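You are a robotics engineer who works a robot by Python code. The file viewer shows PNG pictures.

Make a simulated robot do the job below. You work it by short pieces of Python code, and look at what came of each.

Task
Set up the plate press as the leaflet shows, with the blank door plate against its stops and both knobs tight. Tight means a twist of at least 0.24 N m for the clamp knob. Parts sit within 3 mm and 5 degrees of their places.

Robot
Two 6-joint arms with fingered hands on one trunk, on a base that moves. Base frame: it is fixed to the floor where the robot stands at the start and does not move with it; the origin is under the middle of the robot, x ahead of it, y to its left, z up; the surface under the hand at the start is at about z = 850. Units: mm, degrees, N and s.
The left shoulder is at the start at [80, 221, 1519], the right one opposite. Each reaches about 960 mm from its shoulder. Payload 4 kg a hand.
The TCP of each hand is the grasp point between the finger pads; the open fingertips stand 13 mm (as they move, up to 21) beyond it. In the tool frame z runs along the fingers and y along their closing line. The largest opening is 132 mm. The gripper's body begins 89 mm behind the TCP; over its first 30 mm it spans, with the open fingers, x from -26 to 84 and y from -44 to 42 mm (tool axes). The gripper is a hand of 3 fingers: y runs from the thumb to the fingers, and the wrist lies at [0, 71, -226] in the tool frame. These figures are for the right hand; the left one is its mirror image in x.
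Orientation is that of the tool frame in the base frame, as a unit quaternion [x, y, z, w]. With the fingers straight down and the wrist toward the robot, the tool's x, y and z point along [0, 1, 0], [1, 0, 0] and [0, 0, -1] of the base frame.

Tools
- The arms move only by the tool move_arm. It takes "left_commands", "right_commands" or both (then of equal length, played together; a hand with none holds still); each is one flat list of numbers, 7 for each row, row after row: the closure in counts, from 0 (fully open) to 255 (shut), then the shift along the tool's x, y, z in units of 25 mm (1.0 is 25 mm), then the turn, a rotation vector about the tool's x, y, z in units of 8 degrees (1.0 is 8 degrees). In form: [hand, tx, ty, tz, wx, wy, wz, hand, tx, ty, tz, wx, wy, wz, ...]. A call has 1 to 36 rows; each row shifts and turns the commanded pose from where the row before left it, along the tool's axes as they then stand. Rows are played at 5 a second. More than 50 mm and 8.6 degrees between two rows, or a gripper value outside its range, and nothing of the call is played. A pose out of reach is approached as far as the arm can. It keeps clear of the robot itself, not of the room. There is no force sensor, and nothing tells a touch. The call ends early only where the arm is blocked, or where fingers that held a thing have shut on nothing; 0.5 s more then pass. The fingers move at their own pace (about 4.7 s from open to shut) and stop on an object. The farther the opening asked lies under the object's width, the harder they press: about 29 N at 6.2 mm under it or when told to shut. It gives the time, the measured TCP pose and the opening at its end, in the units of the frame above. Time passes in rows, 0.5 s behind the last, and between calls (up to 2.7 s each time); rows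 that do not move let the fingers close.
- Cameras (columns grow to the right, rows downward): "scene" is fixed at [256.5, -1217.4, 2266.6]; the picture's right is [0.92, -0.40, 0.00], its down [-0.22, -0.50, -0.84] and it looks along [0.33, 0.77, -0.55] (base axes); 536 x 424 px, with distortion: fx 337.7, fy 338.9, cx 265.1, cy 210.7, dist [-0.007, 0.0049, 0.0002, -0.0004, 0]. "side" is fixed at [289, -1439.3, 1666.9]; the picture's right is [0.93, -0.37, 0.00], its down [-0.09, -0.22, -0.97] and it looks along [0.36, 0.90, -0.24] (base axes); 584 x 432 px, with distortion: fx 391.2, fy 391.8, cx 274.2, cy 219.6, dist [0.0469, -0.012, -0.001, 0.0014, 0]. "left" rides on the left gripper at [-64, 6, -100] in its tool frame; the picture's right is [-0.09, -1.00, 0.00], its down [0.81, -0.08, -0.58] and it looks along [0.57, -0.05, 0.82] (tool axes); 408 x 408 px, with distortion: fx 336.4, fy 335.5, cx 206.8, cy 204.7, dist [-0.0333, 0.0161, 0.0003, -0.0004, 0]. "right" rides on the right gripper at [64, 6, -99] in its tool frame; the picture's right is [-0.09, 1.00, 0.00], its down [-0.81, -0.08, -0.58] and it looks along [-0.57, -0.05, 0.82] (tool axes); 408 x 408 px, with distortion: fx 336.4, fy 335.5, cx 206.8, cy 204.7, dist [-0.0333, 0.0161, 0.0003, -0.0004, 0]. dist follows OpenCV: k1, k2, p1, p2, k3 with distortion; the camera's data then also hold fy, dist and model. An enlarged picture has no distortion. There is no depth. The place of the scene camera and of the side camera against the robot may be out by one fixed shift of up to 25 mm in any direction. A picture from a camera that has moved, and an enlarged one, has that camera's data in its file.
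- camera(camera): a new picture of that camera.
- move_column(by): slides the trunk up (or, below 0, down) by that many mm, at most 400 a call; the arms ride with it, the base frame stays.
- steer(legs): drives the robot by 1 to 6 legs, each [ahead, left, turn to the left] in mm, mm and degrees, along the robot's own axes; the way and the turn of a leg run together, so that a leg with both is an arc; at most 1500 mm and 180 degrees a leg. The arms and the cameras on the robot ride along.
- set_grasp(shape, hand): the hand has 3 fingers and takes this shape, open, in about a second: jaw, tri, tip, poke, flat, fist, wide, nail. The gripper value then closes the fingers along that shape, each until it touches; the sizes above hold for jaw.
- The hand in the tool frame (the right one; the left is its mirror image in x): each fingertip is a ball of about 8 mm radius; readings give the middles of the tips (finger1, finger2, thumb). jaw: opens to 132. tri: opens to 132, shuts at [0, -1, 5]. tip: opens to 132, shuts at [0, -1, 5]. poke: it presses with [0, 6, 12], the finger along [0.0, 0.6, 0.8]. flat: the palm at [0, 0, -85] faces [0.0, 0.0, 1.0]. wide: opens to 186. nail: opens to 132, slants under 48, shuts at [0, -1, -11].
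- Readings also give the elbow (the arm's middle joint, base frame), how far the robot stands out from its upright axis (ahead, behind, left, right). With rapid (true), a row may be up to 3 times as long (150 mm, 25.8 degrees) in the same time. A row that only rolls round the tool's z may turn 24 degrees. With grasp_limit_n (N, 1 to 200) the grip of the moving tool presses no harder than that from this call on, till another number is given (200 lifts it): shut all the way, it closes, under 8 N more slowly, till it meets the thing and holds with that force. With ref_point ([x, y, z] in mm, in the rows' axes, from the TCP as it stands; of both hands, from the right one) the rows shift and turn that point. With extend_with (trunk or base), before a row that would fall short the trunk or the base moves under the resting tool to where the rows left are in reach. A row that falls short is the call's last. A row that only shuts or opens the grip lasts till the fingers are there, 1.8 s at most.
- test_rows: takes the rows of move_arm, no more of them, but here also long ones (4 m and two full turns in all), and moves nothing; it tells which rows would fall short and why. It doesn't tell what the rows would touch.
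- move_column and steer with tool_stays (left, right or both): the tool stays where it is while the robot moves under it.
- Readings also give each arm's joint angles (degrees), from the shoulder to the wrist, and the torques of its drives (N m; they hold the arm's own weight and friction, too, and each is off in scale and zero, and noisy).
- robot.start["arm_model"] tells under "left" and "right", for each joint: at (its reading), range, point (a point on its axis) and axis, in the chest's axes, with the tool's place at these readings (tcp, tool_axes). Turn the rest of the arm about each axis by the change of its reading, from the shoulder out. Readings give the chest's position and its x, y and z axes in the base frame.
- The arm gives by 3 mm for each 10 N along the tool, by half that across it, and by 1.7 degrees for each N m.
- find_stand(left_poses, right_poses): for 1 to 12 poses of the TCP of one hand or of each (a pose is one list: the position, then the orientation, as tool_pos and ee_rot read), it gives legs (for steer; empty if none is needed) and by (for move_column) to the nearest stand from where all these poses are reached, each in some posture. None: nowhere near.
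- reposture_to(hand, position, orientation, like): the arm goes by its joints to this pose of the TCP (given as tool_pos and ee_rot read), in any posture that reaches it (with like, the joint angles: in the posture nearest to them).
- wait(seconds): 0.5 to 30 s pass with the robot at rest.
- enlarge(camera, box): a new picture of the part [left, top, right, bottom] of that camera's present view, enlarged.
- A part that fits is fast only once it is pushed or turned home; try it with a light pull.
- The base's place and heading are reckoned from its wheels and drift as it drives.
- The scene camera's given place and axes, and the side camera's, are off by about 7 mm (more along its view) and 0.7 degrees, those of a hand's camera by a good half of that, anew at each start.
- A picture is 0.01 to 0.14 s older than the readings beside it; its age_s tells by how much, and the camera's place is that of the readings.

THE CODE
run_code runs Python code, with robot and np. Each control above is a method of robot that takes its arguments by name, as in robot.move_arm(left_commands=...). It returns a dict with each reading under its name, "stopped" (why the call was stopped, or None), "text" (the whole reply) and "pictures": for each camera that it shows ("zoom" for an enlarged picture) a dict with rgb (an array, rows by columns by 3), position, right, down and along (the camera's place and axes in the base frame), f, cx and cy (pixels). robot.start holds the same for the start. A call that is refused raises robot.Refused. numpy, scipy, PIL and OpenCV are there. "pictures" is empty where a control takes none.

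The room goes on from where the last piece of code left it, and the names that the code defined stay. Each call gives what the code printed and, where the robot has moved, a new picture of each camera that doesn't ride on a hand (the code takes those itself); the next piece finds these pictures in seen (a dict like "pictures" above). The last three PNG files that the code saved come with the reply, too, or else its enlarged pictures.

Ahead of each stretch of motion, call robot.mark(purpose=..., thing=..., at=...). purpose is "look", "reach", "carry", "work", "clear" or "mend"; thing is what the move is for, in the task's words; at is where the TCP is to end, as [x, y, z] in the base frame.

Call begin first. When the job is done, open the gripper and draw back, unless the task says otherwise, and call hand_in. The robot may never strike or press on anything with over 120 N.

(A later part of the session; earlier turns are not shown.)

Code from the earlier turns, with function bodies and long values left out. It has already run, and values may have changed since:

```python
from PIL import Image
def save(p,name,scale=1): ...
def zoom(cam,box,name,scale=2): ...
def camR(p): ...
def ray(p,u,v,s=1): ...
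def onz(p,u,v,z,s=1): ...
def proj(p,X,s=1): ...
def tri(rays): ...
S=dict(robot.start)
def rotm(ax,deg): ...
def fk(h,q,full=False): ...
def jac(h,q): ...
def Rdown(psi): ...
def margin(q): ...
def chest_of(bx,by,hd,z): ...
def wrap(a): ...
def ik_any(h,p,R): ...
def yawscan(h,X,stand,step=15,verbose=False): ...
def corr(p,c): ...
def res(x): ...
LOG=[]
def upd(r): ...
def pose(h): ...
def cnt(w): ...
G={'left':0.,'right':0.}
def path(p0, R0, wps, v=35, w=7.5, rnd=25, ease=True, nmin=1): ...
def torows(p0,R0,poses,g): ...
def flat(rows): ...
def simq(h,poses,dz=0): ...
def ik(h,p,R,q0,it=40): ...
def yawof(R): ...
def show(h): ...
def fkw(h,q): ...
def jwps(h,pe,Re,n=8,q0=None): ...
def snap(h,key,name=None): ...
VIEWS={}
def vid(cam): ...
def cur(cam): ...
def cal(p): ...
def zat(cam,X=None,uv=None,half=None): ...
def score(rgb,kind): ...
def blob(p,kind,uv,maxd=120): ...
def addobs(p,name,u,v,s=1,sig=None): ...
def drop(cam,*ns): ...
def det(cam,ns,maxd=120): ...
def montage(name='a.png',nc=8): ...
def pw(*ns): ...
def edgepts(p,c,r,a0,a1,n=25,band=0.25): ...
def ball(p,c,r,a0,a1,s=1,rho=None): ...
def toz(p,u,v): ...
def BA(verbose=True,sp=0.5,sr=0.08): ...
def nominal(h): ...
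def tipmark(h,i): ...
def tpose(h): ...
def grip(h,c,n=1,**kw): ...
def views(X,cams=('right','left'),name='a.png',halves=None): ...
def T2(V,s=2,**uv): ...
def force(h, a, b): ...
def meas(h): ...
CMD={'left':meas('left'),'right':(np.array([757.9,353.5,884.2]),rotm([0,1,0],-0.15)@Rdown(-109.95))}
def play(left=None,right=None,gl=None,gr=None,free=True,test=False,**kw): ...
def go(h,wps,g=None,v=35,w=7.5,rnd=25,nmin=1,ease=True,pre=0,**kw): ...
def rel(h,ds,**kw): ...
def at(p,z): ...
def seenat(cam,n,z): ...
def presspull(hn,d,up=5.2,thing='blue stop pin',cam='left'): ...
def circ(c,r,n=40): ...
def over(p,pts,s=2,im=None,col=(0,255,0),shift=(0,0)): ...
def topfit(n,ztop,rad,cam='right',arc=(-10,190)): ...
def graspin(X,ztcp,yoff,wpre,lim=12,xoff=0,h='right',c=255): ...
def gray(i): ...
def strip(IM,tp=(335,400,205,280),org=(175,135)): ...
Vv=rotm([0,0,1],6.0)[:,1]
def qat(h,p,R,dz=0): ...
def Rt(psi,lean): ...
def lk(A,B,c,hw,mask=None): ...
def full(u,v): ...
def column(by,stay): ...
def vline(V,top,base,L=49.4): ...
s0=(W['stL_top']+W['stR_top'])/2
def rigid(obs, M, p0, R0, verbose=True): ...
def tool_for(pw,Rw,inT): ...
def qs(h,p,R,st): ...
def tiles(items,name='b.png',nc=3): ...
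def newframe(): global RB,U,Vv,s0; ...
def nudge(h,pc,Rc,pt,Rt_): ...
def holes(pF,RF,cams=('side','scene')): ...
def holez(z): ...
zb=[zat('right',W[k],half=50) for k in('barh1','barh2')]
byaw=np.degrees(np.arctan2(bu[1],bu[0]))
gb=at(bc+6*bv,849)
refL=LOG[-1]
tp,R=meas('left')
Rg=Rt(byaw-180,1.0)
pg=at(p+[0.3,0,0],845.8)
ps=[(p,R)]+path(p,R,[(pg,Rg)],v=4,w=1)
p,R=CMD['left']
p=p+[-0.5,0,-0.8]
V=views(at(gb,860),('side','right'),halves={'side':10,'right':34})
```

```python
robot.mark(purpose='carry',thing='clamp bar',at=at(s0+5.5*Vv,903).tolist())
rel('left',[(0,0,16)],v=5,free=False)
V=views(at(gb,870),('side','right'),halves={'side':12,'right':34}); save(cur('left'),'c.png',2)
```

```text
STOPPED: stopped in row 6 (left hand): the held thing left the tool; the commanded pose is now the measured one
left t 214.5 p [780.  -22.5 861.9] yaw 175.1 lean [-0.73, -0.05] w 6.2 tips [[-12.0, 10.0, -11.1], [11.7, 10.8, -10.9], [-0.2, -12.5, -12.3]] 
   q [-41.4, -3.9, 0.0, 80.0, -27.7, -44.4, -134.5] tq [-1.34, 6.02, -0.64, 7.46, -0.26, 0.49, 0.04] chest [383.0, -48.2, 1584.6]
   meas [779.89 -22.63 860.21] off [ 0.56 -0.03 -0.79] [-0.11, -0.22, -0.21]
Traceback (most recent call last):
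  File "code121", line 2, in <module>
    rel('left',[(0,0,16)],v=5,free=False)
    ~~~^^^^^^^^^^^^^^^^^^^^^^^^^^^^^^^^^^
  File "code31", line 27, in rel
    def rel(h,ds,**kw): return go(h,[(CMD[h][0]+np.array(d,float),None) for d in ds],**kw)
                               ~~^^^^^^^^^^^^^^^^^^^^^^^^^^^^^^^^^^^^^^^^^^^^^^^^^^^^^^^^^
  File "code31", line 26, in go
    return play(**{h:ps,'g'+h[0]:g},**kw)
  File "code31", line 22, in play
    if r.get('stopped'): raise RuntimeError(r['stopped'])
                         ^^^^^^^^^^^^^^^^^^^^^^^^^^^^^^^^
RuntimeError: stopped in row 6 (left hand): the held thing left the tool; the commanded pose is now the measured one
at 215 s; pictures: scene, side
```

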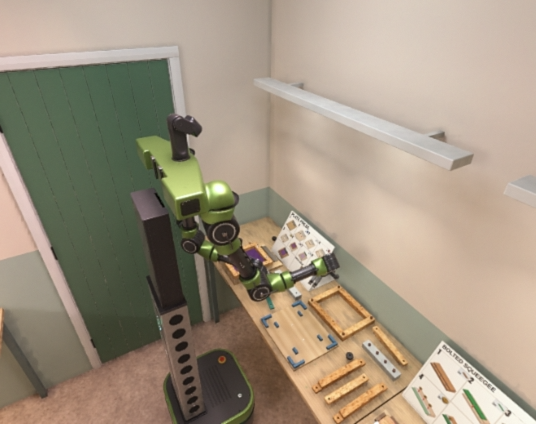

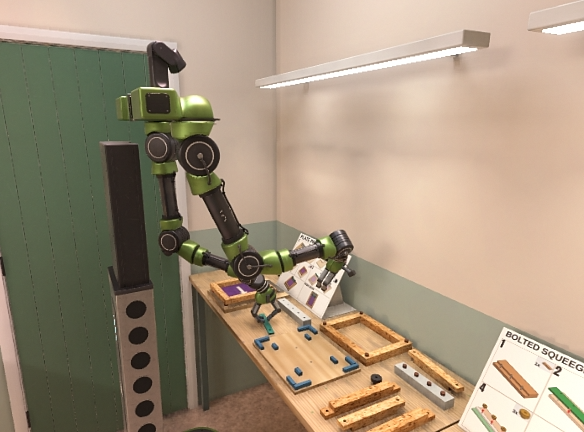

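```python
V=views(at(gb,866),('side',),halves={'side':12,'right':34})
print([k for k in VIEWS])
ims=[VIEWS[k]['rgb'] for k in ['right@14.5','right@83.5','right@97.5','right@130.4','right@136.8','right@178.6'] if k in VIEWS]
Image.fromarray(np.vstack([np.hstack(ims[:3]),np.hstack((ims[3:]+ims)[:3])])).save('b.png')
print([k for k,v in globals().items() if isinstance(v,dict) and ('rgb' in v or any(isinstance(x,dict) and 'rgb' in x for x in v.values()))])
```

```text
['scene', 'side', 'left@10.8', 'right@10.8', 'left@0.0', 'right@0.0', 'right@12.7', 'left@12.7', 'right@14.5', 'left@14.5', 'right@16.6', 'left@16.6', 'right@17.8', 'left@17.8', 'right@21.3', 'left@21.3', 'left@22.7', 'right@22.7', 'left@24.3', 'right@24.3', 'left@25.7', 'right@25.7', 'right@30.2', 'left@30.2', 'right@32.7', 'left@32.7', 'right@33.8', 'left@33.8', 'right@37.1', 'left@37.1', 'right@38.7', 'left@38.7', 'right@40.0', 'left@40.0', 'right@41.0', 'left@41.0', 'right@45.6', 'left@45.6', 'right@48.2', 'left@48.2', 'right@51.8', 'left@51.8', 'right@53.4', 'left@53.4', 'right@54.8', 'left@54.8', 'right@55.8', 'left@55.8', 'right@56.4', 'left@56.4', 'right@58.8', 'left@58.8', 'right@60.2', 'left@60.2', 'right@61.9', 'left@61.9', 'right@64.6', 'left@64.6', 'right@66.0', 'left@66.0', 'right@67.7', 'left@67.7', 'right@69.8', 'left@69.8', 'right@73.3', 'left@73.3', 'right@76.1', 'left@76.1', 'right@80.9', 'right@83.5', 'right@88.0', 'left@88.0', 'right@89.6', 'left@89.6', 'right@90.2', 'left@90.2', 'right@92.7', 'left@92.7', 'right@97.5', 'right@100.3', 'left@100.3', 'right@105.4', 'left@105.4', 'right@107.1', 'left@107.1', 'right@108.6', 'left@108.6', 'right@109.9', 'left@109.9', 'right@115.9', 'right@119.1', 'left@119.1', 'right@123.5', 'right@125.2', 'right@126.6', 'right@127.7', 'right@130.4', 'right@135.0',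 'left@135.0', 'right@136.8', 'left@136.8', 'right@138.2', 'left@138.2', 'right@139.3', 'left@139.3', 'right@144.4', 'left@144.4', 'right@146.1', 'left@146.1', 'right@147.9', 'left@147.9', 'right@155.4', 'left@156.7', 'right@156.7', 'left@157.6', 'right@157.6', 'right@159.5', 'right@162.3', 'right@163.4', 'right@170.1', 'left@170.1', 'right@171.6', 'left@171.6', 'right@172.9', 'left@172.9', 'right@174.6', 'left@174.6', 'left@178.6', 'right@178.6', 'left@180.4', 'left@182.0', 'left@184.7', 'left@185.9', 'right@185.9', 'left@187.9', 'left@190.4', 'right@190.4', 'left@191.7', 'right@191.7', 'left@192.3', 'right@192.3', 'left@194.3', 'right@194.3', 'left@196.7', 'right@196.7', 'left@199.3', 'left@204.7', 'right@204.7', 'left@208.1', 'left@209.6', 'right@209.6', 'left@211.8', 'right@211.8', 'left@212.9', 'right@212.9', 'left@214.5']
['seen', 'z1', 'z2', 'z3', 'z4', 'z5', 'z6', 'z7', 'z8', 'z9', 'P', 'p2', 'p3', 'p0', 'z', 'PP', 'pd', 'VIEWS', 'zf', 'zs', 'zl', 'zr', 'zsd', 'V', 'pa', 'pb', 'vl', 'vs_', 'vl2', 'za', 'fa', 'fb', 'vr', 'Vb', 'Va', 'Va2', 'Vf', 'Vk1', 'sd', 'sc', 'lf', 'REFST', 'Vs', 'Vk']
at 215 s; pictures: a.png, b.png
```

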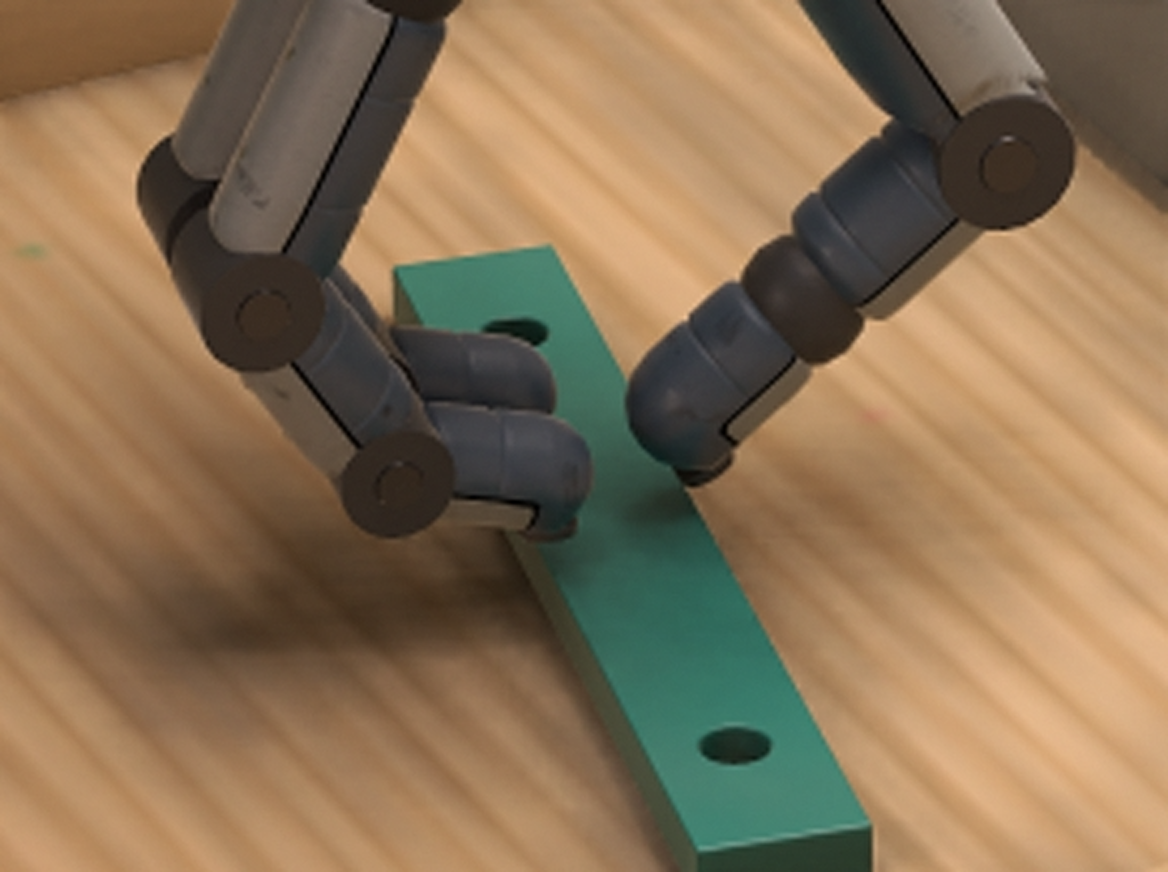

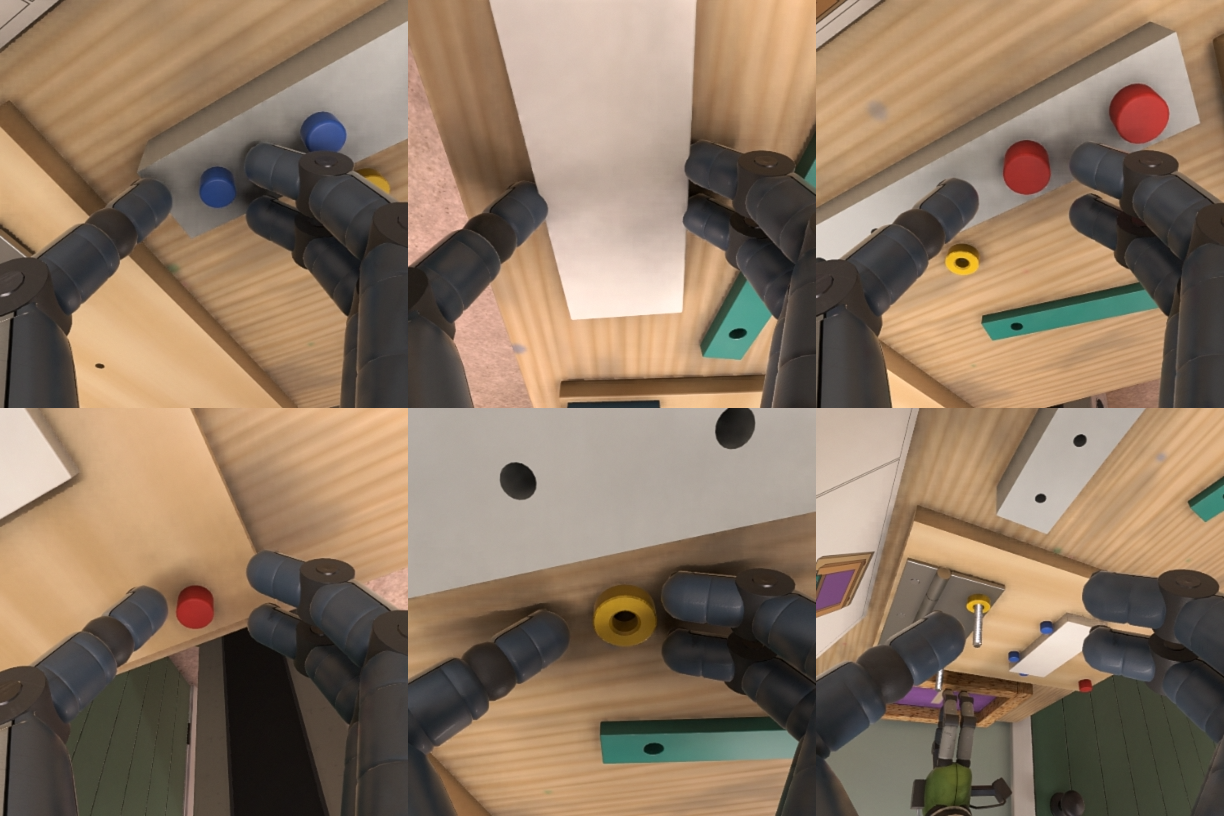

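```python
robot.mark(purpose='mend',thing='clamp bar',at=at(gb,862).tolist())
p,R=CMD['left']; Rg=Rt(byaw-180,3.5)
go('left',[(at(p,884),Rg)],g=cnt(40),v=12)
upd(robot.set_grasp(shape='jaw',hand='left')); G['left']=0
go('left',[(at(p,875),Rg)],g=cnt(32),nmin=16,ease=False,grasp_limit_n=14)
V=views(at(gb,868),('side','right'),halves={'side':10,'right':34})
```

```text
left t 215.8 p [779.1 -22.7 883.6] yaw 175.1 lean [-3.47, 0.39] w 39.7 tips [[-13.0, 28.0, -11.3], [12.3, 27.7, -10.8], [-0.4, -29.0, -12.1]] 
   q [-40.5, -3.9, 0.0, 84.6, -22.9, -50.2, -139.9] tq [-0.7, 6.35, -0.28, 7.27, -0.1, 0.5, -0.02] chest [383.0, -48.2, 1584.6]
   meas [778.96 -21.96 883.5 ] off [-0.94  0.67 -0.5 ] [0.08, -0.01, -0.18]
left t 221.9 p [779.9 -22.  877.9] yaw 175.1 lean [-3.48, 0.23] w 30.9 tips [[-12.2, 24.7, 6.0], [11.5, 23.6, 6.5], [0.6, -25.4, 3.8]] 
   q [-40.4, -3.4, 0.0, 82.9, -23.2, -49.1, -139.5] tq [-0.96, 6.36, -0.31, 7.19, -0.32, 0.64, 0.06] chest [383.1, -48.2, 1584.6]
   meas [779.94 -21.97 877.22] off [0.05 0.66 2.22] [-0.0, 0.01, -0.21]
at 222 s; pictures: scene, side, a.png, b.png
```

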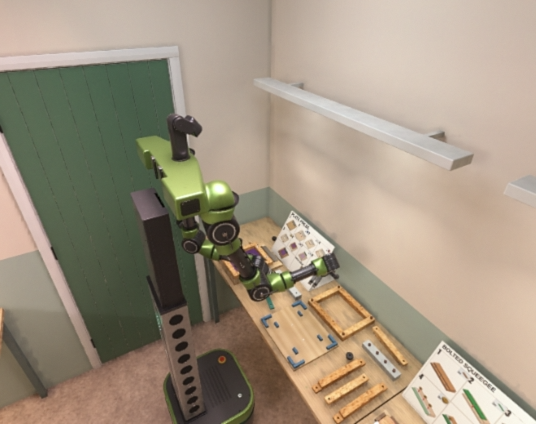

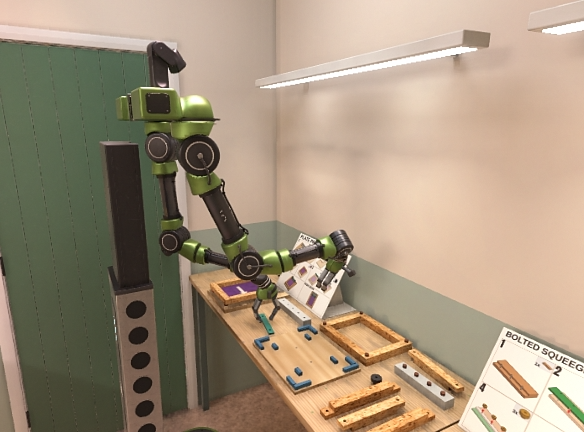

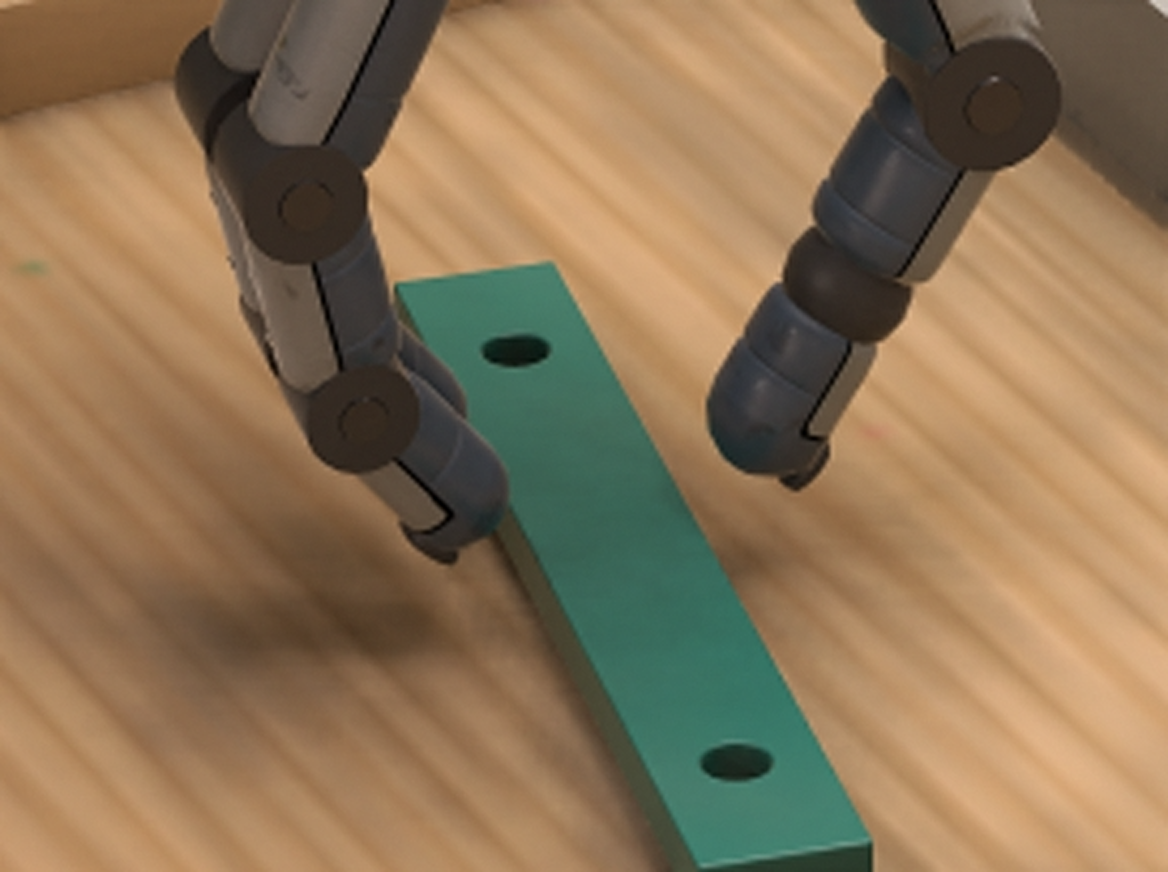

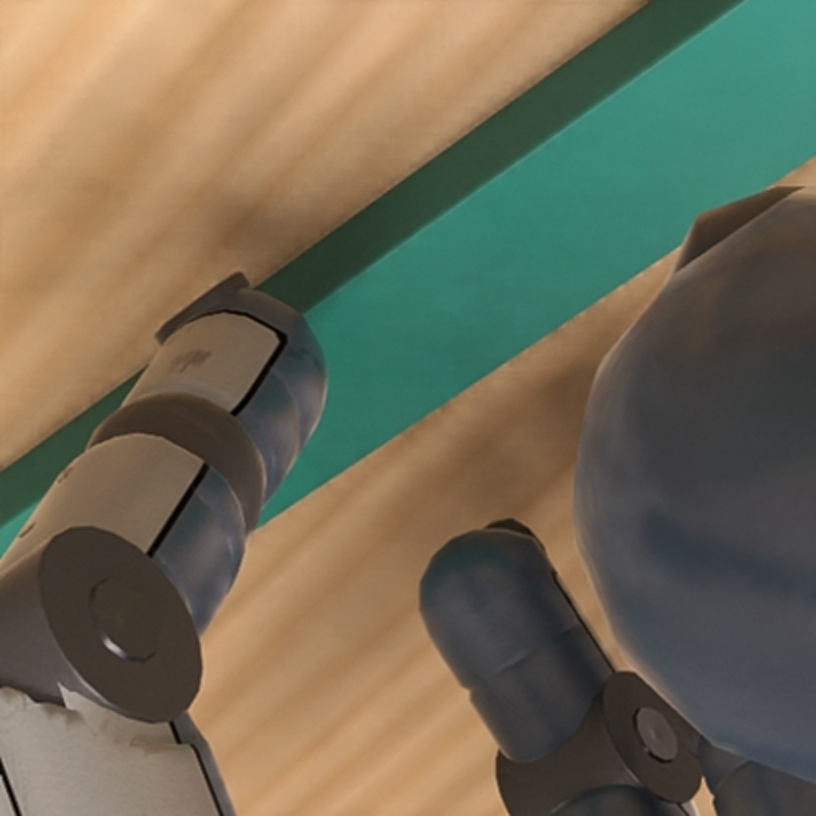

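```python
refL=LOG[-1]
p,R=CMD['left']; Rg=Rt(byaw-180,0.3)
go('left',[(at(p+[-0.3,-1.5,0],859.8),Rg)],g=cnt(32),v=4,w=1,free=False)
print(force('left',refL,LOG[-1]))
V=views(at(gb,860),('side','right'),halves={'side':10,'right':34})
```

```text
left t 223.9 p [780.9 -24.8 864.6] yaw 175.2 lean [-0.32, 0.01] w 31.6 tips [[-11.6, 23.7, 4.8], [11.4, 23.9, 5.2], [-0.9, -23.6, 3.9]] 
   q [-41.7, -3.9, 0.0, 80.4, -28.3, -44.7, -133.8] tq [-0.93, 4.47, -0.21, 4.79, 0.33, 0.89, 0.19] chest [382.4, -47.5, 1584.9]
   meas [780.48 -25.05 864.21] off [ 0.87 -1.19  4.41] [-0.02, -0.02, -0.08]
[-1.47  2.63  9.34]
at 224 s; pictures: scene, side, a.png, b.png
```

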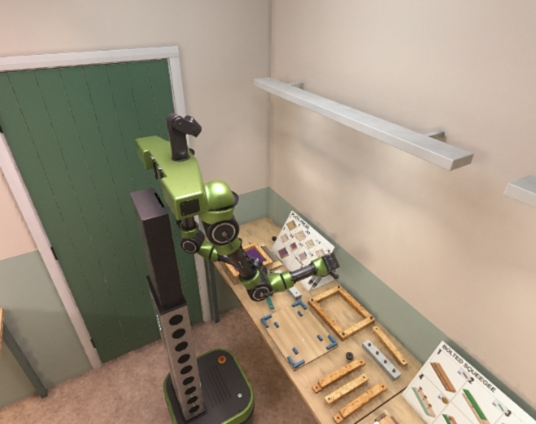

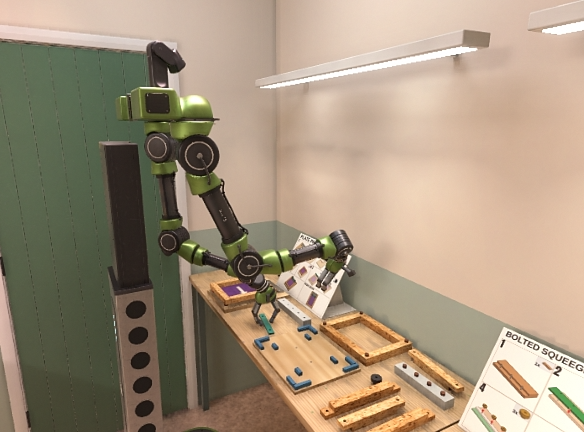

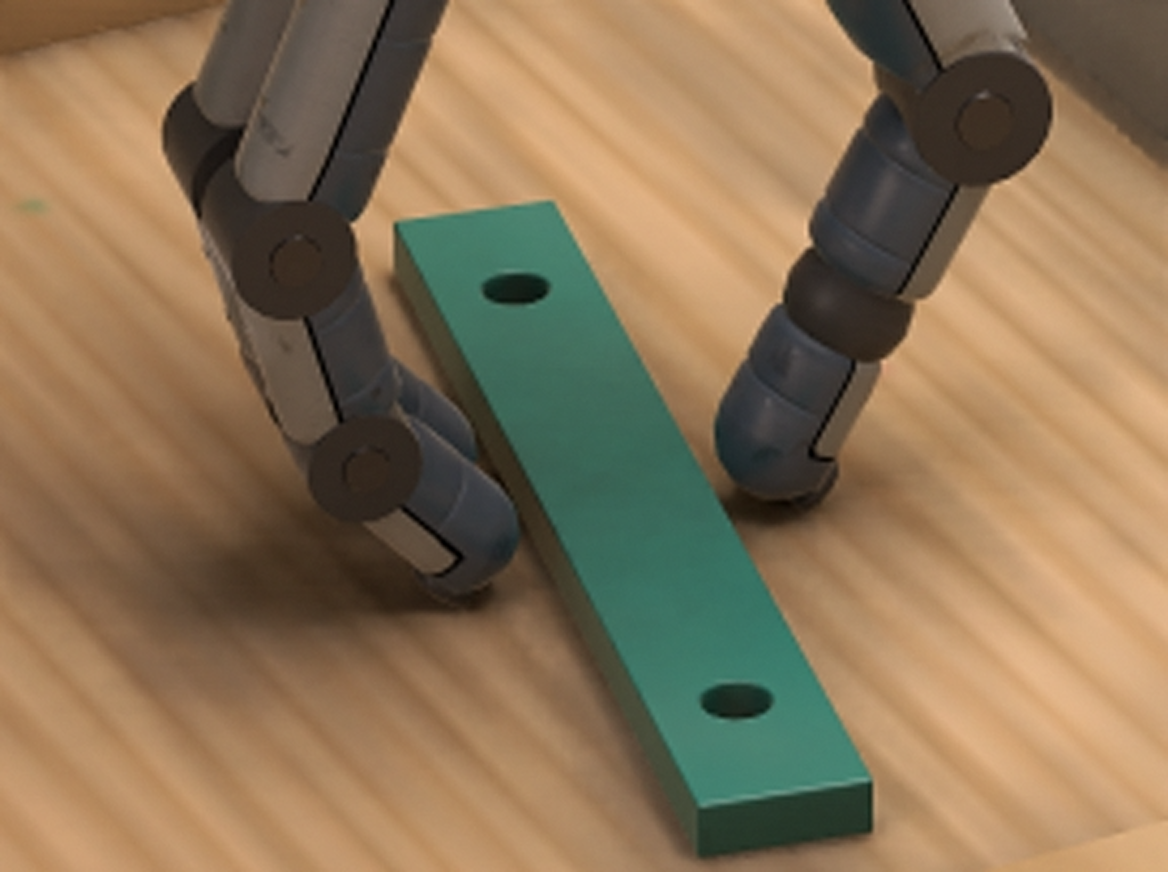

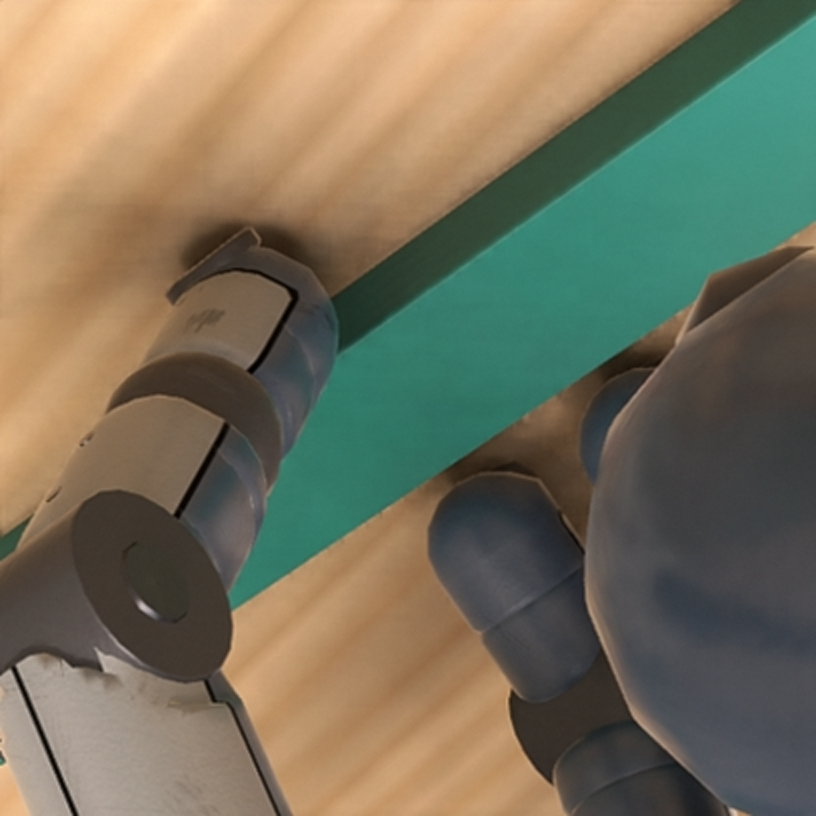

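```python
p,R=CMD['left']
play(left=[(p,R),(p,R)],gl=255,free=False,grasp_limit_n=20)
print(force('left',refL,LOG[-1]))
V=views(at(gb,860),('side','right'),halves={'side':10,'right':34}); save(cur('left'),'c.png',2)
```

```text
left t 225.8 p [781.7 -26.  865.5] yaw 175.2 lean [0.16, -0.17] w 20.2 tips [[-12.2, 14.8, 4.8], [12.8, 15.0, 4.0], [-0.2, -13.6, 1.8]] 
   q [-41.9, -4.0, 0.0, 80.6, -28.7, -44.4, -133.5] tq [-1.21, 3.18, -0.5, 3.15, 0.08, -0.28, 0.1] chest [382.0, -47.9, 1584.9]
   meas [782.04 -24.97 865.16] off [ 2.43 -1.1   5.36] [-0.14, -0.46, -0.09]
[ 2.41 -0.8   7.19]
at 226 s; pictures: scene, side, a.png, b.png, c.png
```

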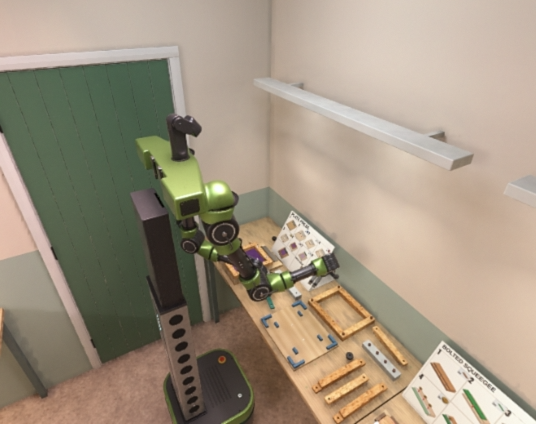

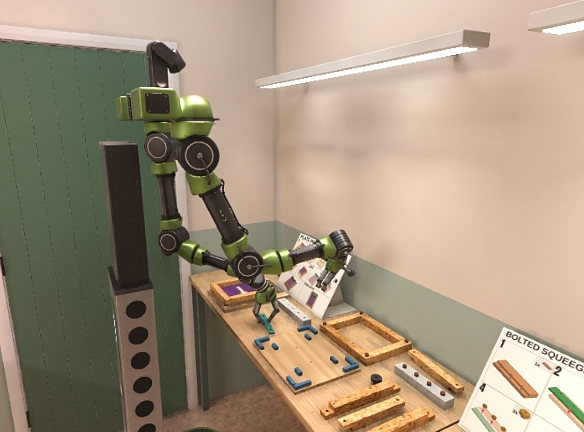

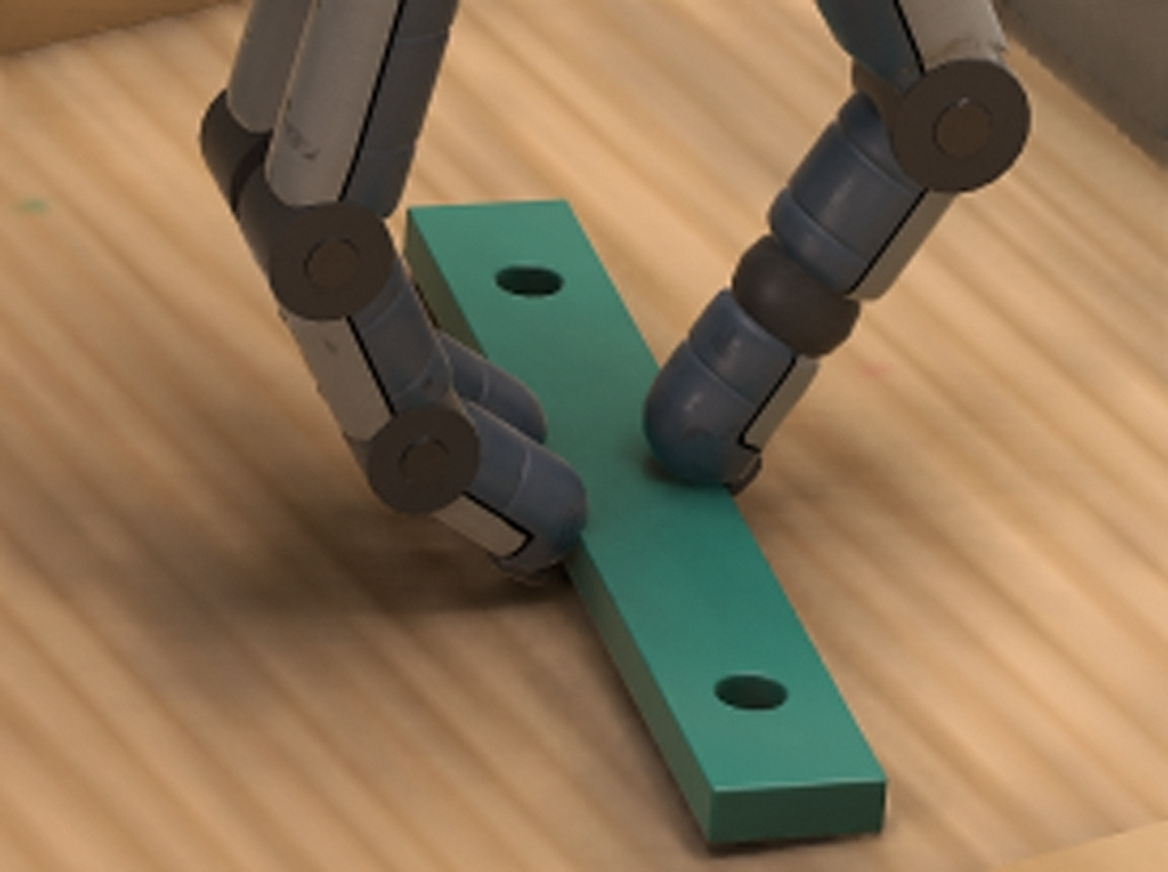

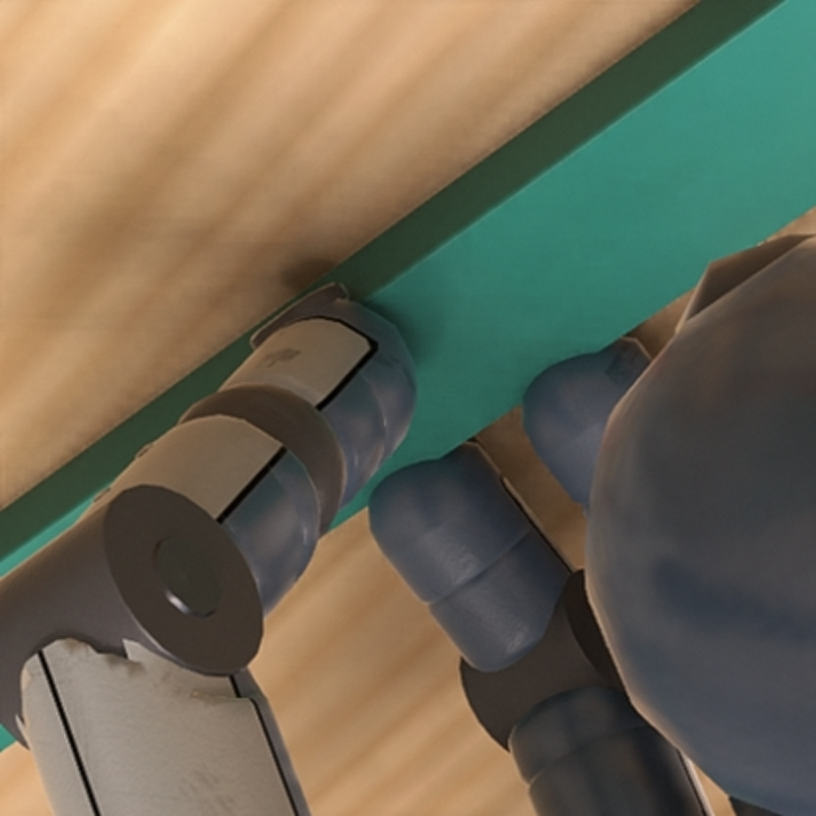

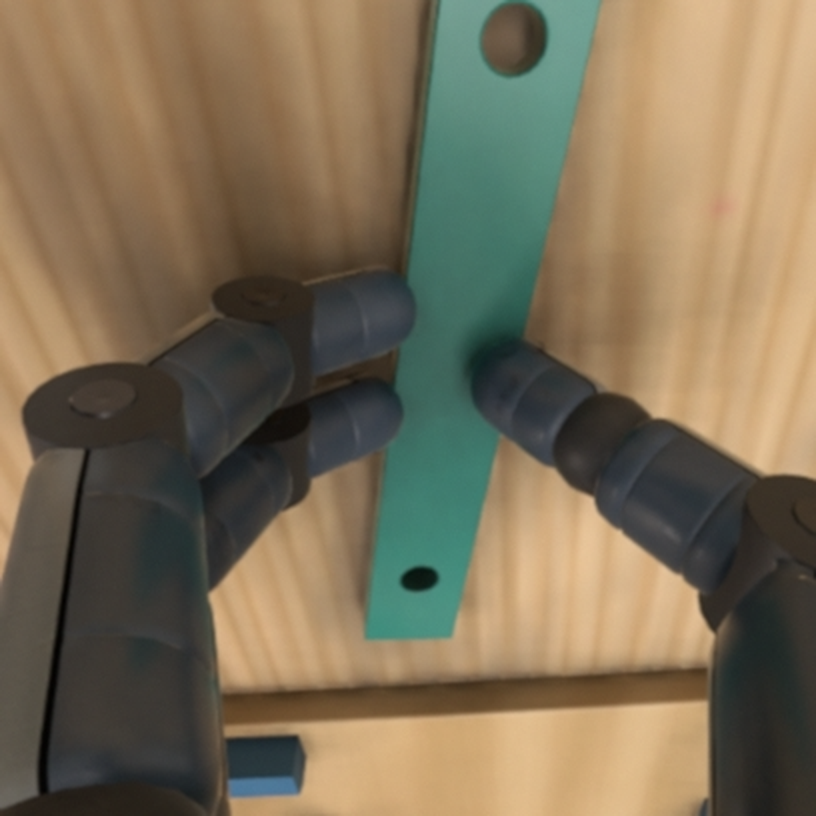

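```python
V=views((650,-30,850),('side','right'),halves={'side':35,'right':60})
for st in [(383,-46,5.7,1585)]:
  for y in (-30,10):
    for ln in(0,-7):
        print(y,ln,qs('left',(642,y,862),Rt(-174,ln),st))
p,R=CMD['left']
go('left',[(np.array([642,0,866.]),Rt(-174,0)),(np.array([642,0,860.]),Rt(-174,-7)),(np.array([650,0,950.]),Rt(-174,-7))],v=20,test=True)
```

```text
-30 0 [-64.87 -15.75  90.54 -41.12 -62.52 -99.2 ]
-30 -7 [-70.61 -16.59  89.35 -49.98 -64.49 -89.76]
10 0 [ -59.56  -20.53   94.11  -40.82  -58.26 -102.73]
10 -7 [-65.96 -21.6   92.97 -50.49 -60.2  -91.75]
15 rows; every row is in reach
left fingertips at the last pose, as now bent (base frame): [[635.0, 10.0, 945.0], [637.0, -14.0, 945.0], [663.0, 1.0, 952.0]]
at 226 s; pictures: scene, side, a.png, b.png
```

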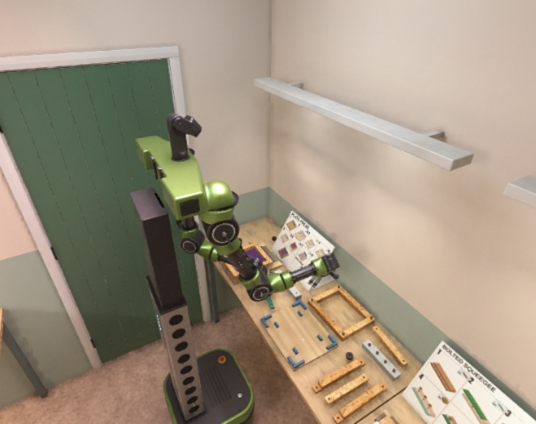

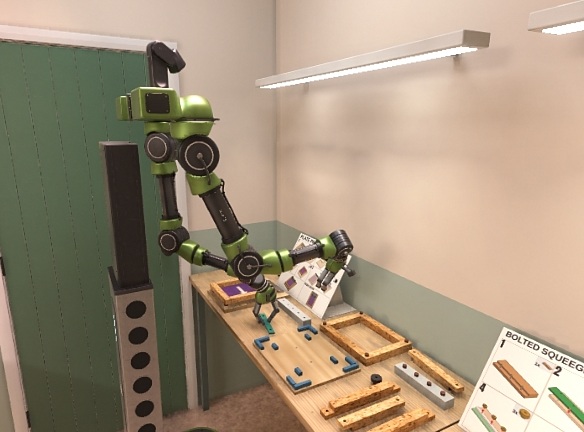

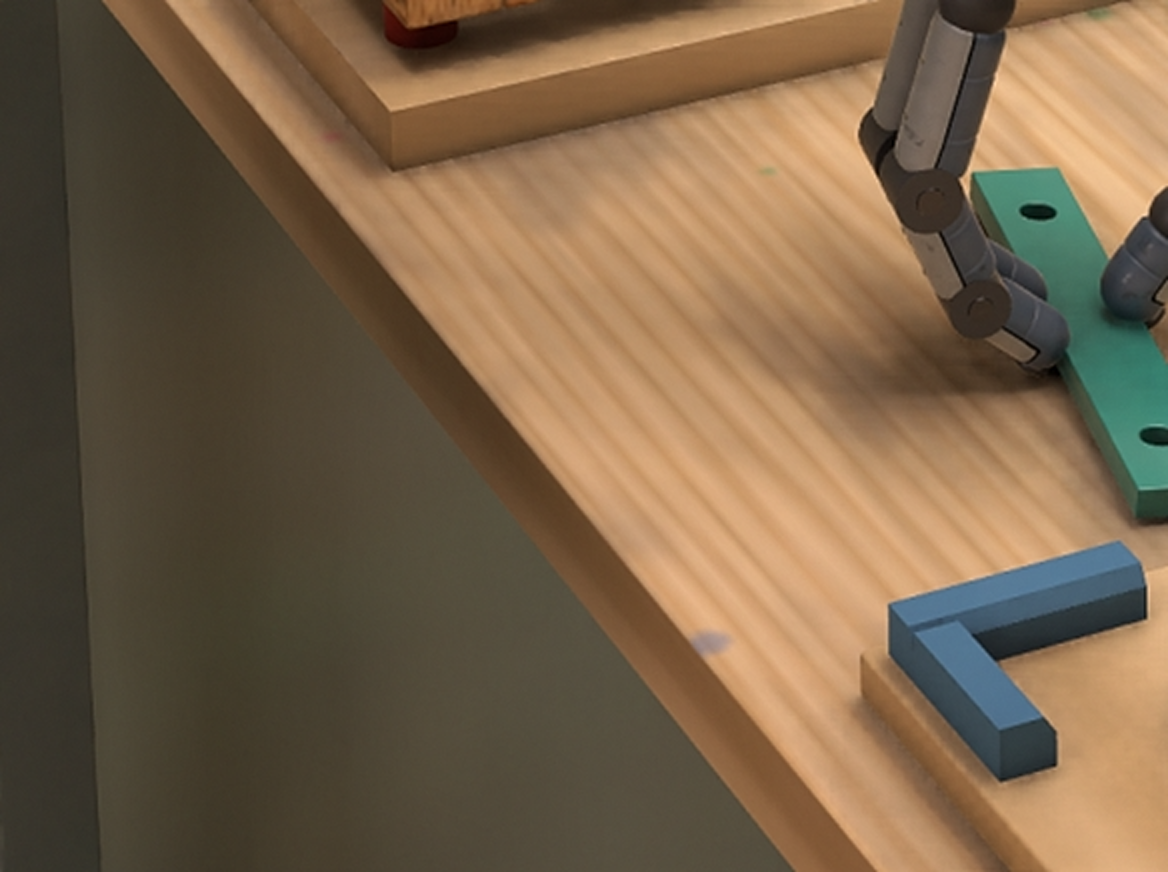

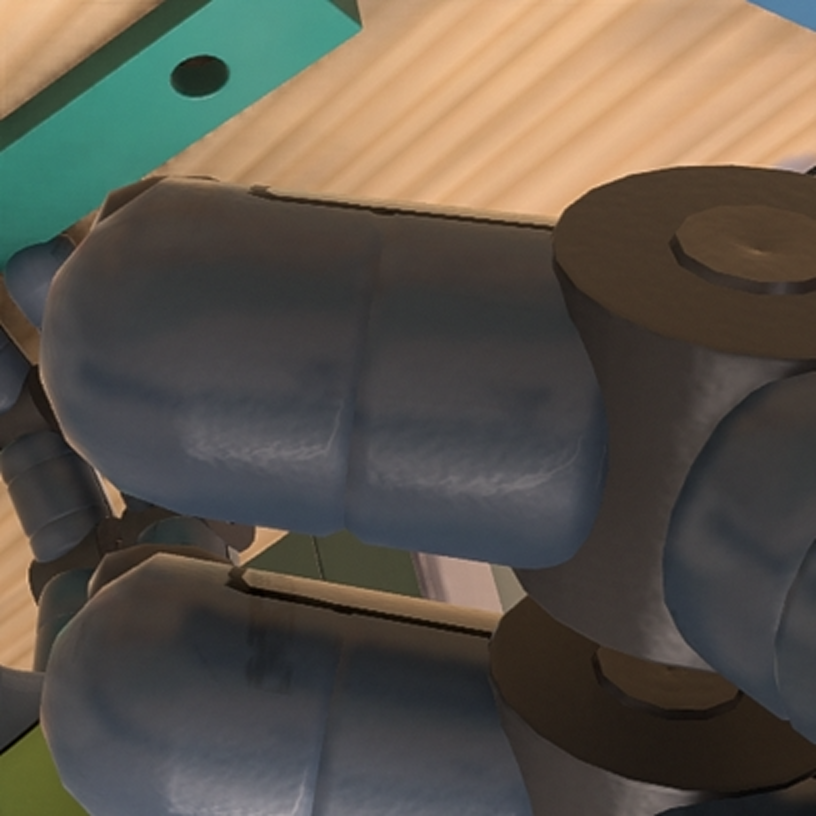

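```python
E=np.array([onz(cal(V['side']),*uv,849.3,2) for uv in((165,0),(400,287),(700,657),(873,870))]); print(E)
ev=(E[0]-E[-1]);ev/=np.linalg.norm(ev); eu=np.array([ev[1],-ev[0],0]); eyaw=np.degrees(np.arctan2(eu[1],eu[0])); print(eyaw,(E-E[0])@eu)
E0=E.mean(0); pe=E0+ev*((0-E0[1])/ev[1])+9.0*eu; print(pe)
robot.mark(purpose='mend',thing='clamp bar',at=at(pe,862).tolist())
p,R=CMD['left']; p1=at(p+[1,0,0],865.5)
play(left=[(at(p,862),R),(p1,R),(p1,R),(p1,R)],gl=[cnt(27)]*3+[cnt(23)],free=False,grasp_limit_n=4)
V2=views(at(gb,860),('side',),halves={'side':10,'right':34})
```

```text
[[ 607.05  257.1   849.3 ]
 [ 627.59   69.18  849.3 ]
 [ 648.65 -129.03  849.3 ]
 [ 658.99 -225.86  849.3 ]]
6.138583231687594 [0.   0.33 0.07 0.  ]
[643.75   0.96 849.3 ]
left t 227.5 p [782.9 -24.8 867.4] yaw 175.4 lean [-0.17, -0.16] w 21.6 tips [[-11.3, 16.5, 5.1], [11.3, 17.1, 5.3], [0.1, -19.9, 3.3]] 
   q [-41.6, -4.0, 0.0, 81.0, -28.1, -45.0, -134.1] tq [-1.0, 6.1, -0.38, 6.99, -0.19, 0.4, -0.01] chest [383.4, -48.1, 1584.4]
   meas [782.52 -24.14 866.38] off [ 1.91 -0.27  0.88] [-0.16, -0.12, 0.08]
at 227 s; pictures: scene, side, a.png
```

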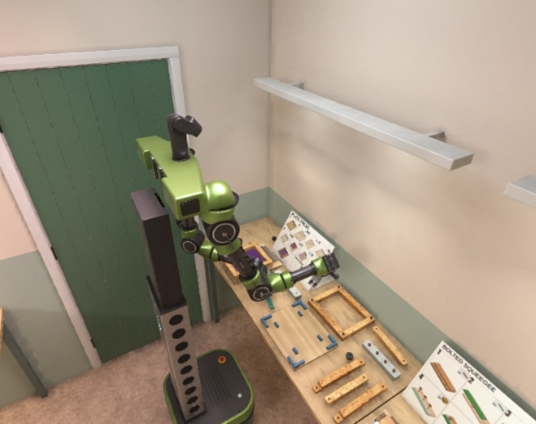

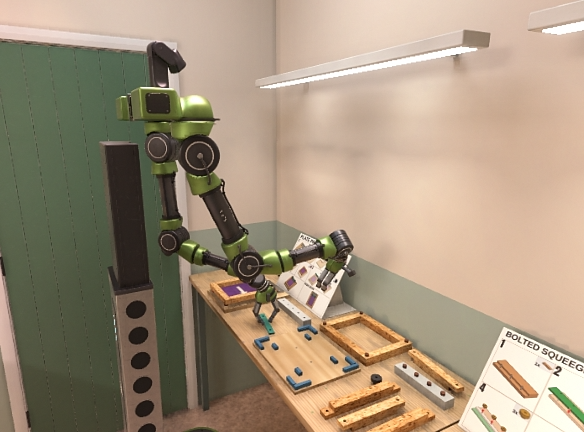

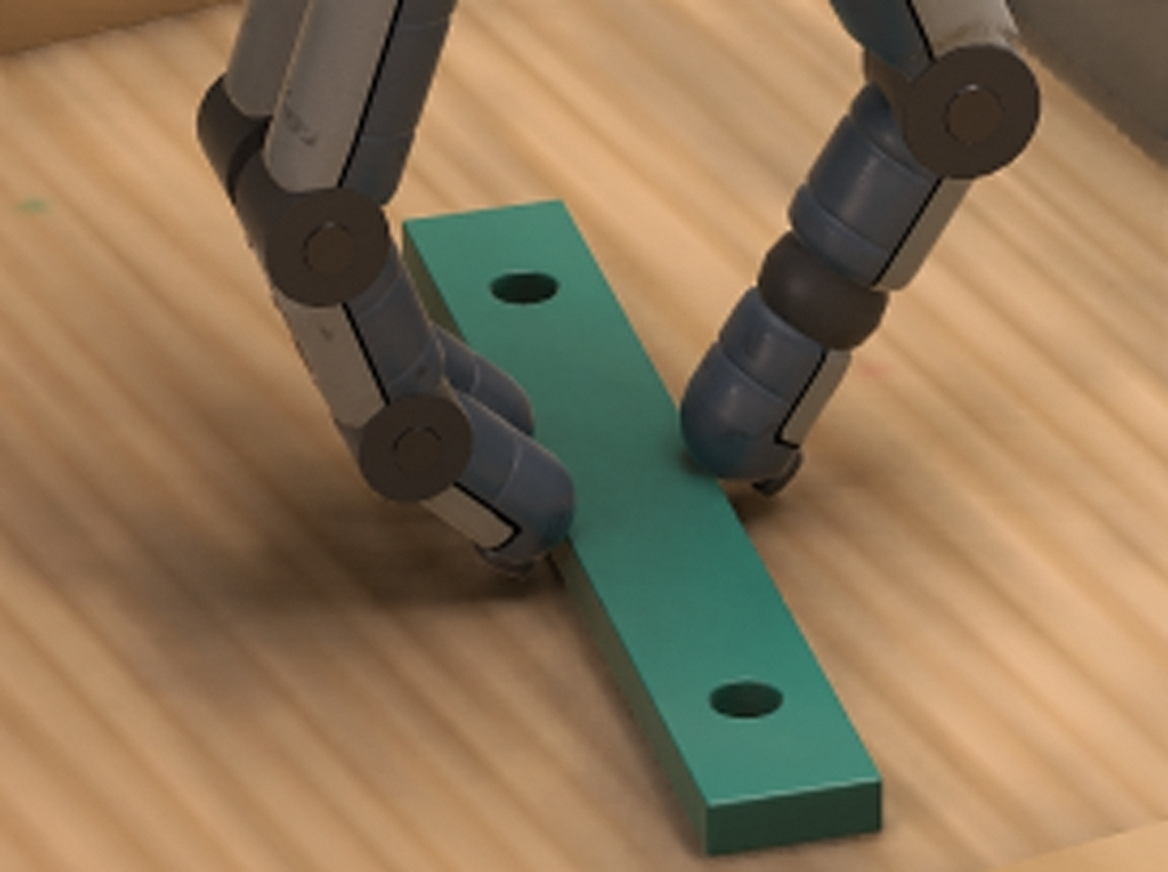

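```python
p,R=CMD['left']; CMD['left']=(p+[1.2,0,1.2],R); p,R=CMD['left']
RE=Rt(eyaw-180,0.5)
go('left',[(at(p+[-12,3,0],864.8),R),(at(pe+1.5*eu,864.8),RE)],v=[6,11],w=2,rnd=5,free=False)
V2=views(at(pe,860),('side',),halves={'side':14}); save(cur('left'),'c.png',2)
```

```text
left t 231.1 p [645.7   1.1 864.8] yaw -173.9 lean [-0.31, -0.18] w 24.4 tips [[-12.2, 19.2, 5.5], [11.2, 20.1, 4.9], [0.6, -21.5, 3.5]] 
   q [-59.4, -19.5, 0.0, 94.2, -40.0, -59.1, -103.7] tq [-1.73, 1.99, -0.72, 6.86, -0.35, 0.06, 0.06] chest [383.1, -47.8, 1584.4]
   meas [645.34   1.08 864.83] off [ 0.1  -0.04  0.03] [-0.1, -0.12, -0.08]
at 231 s; pictures: scene, side, a.png, c.png
```

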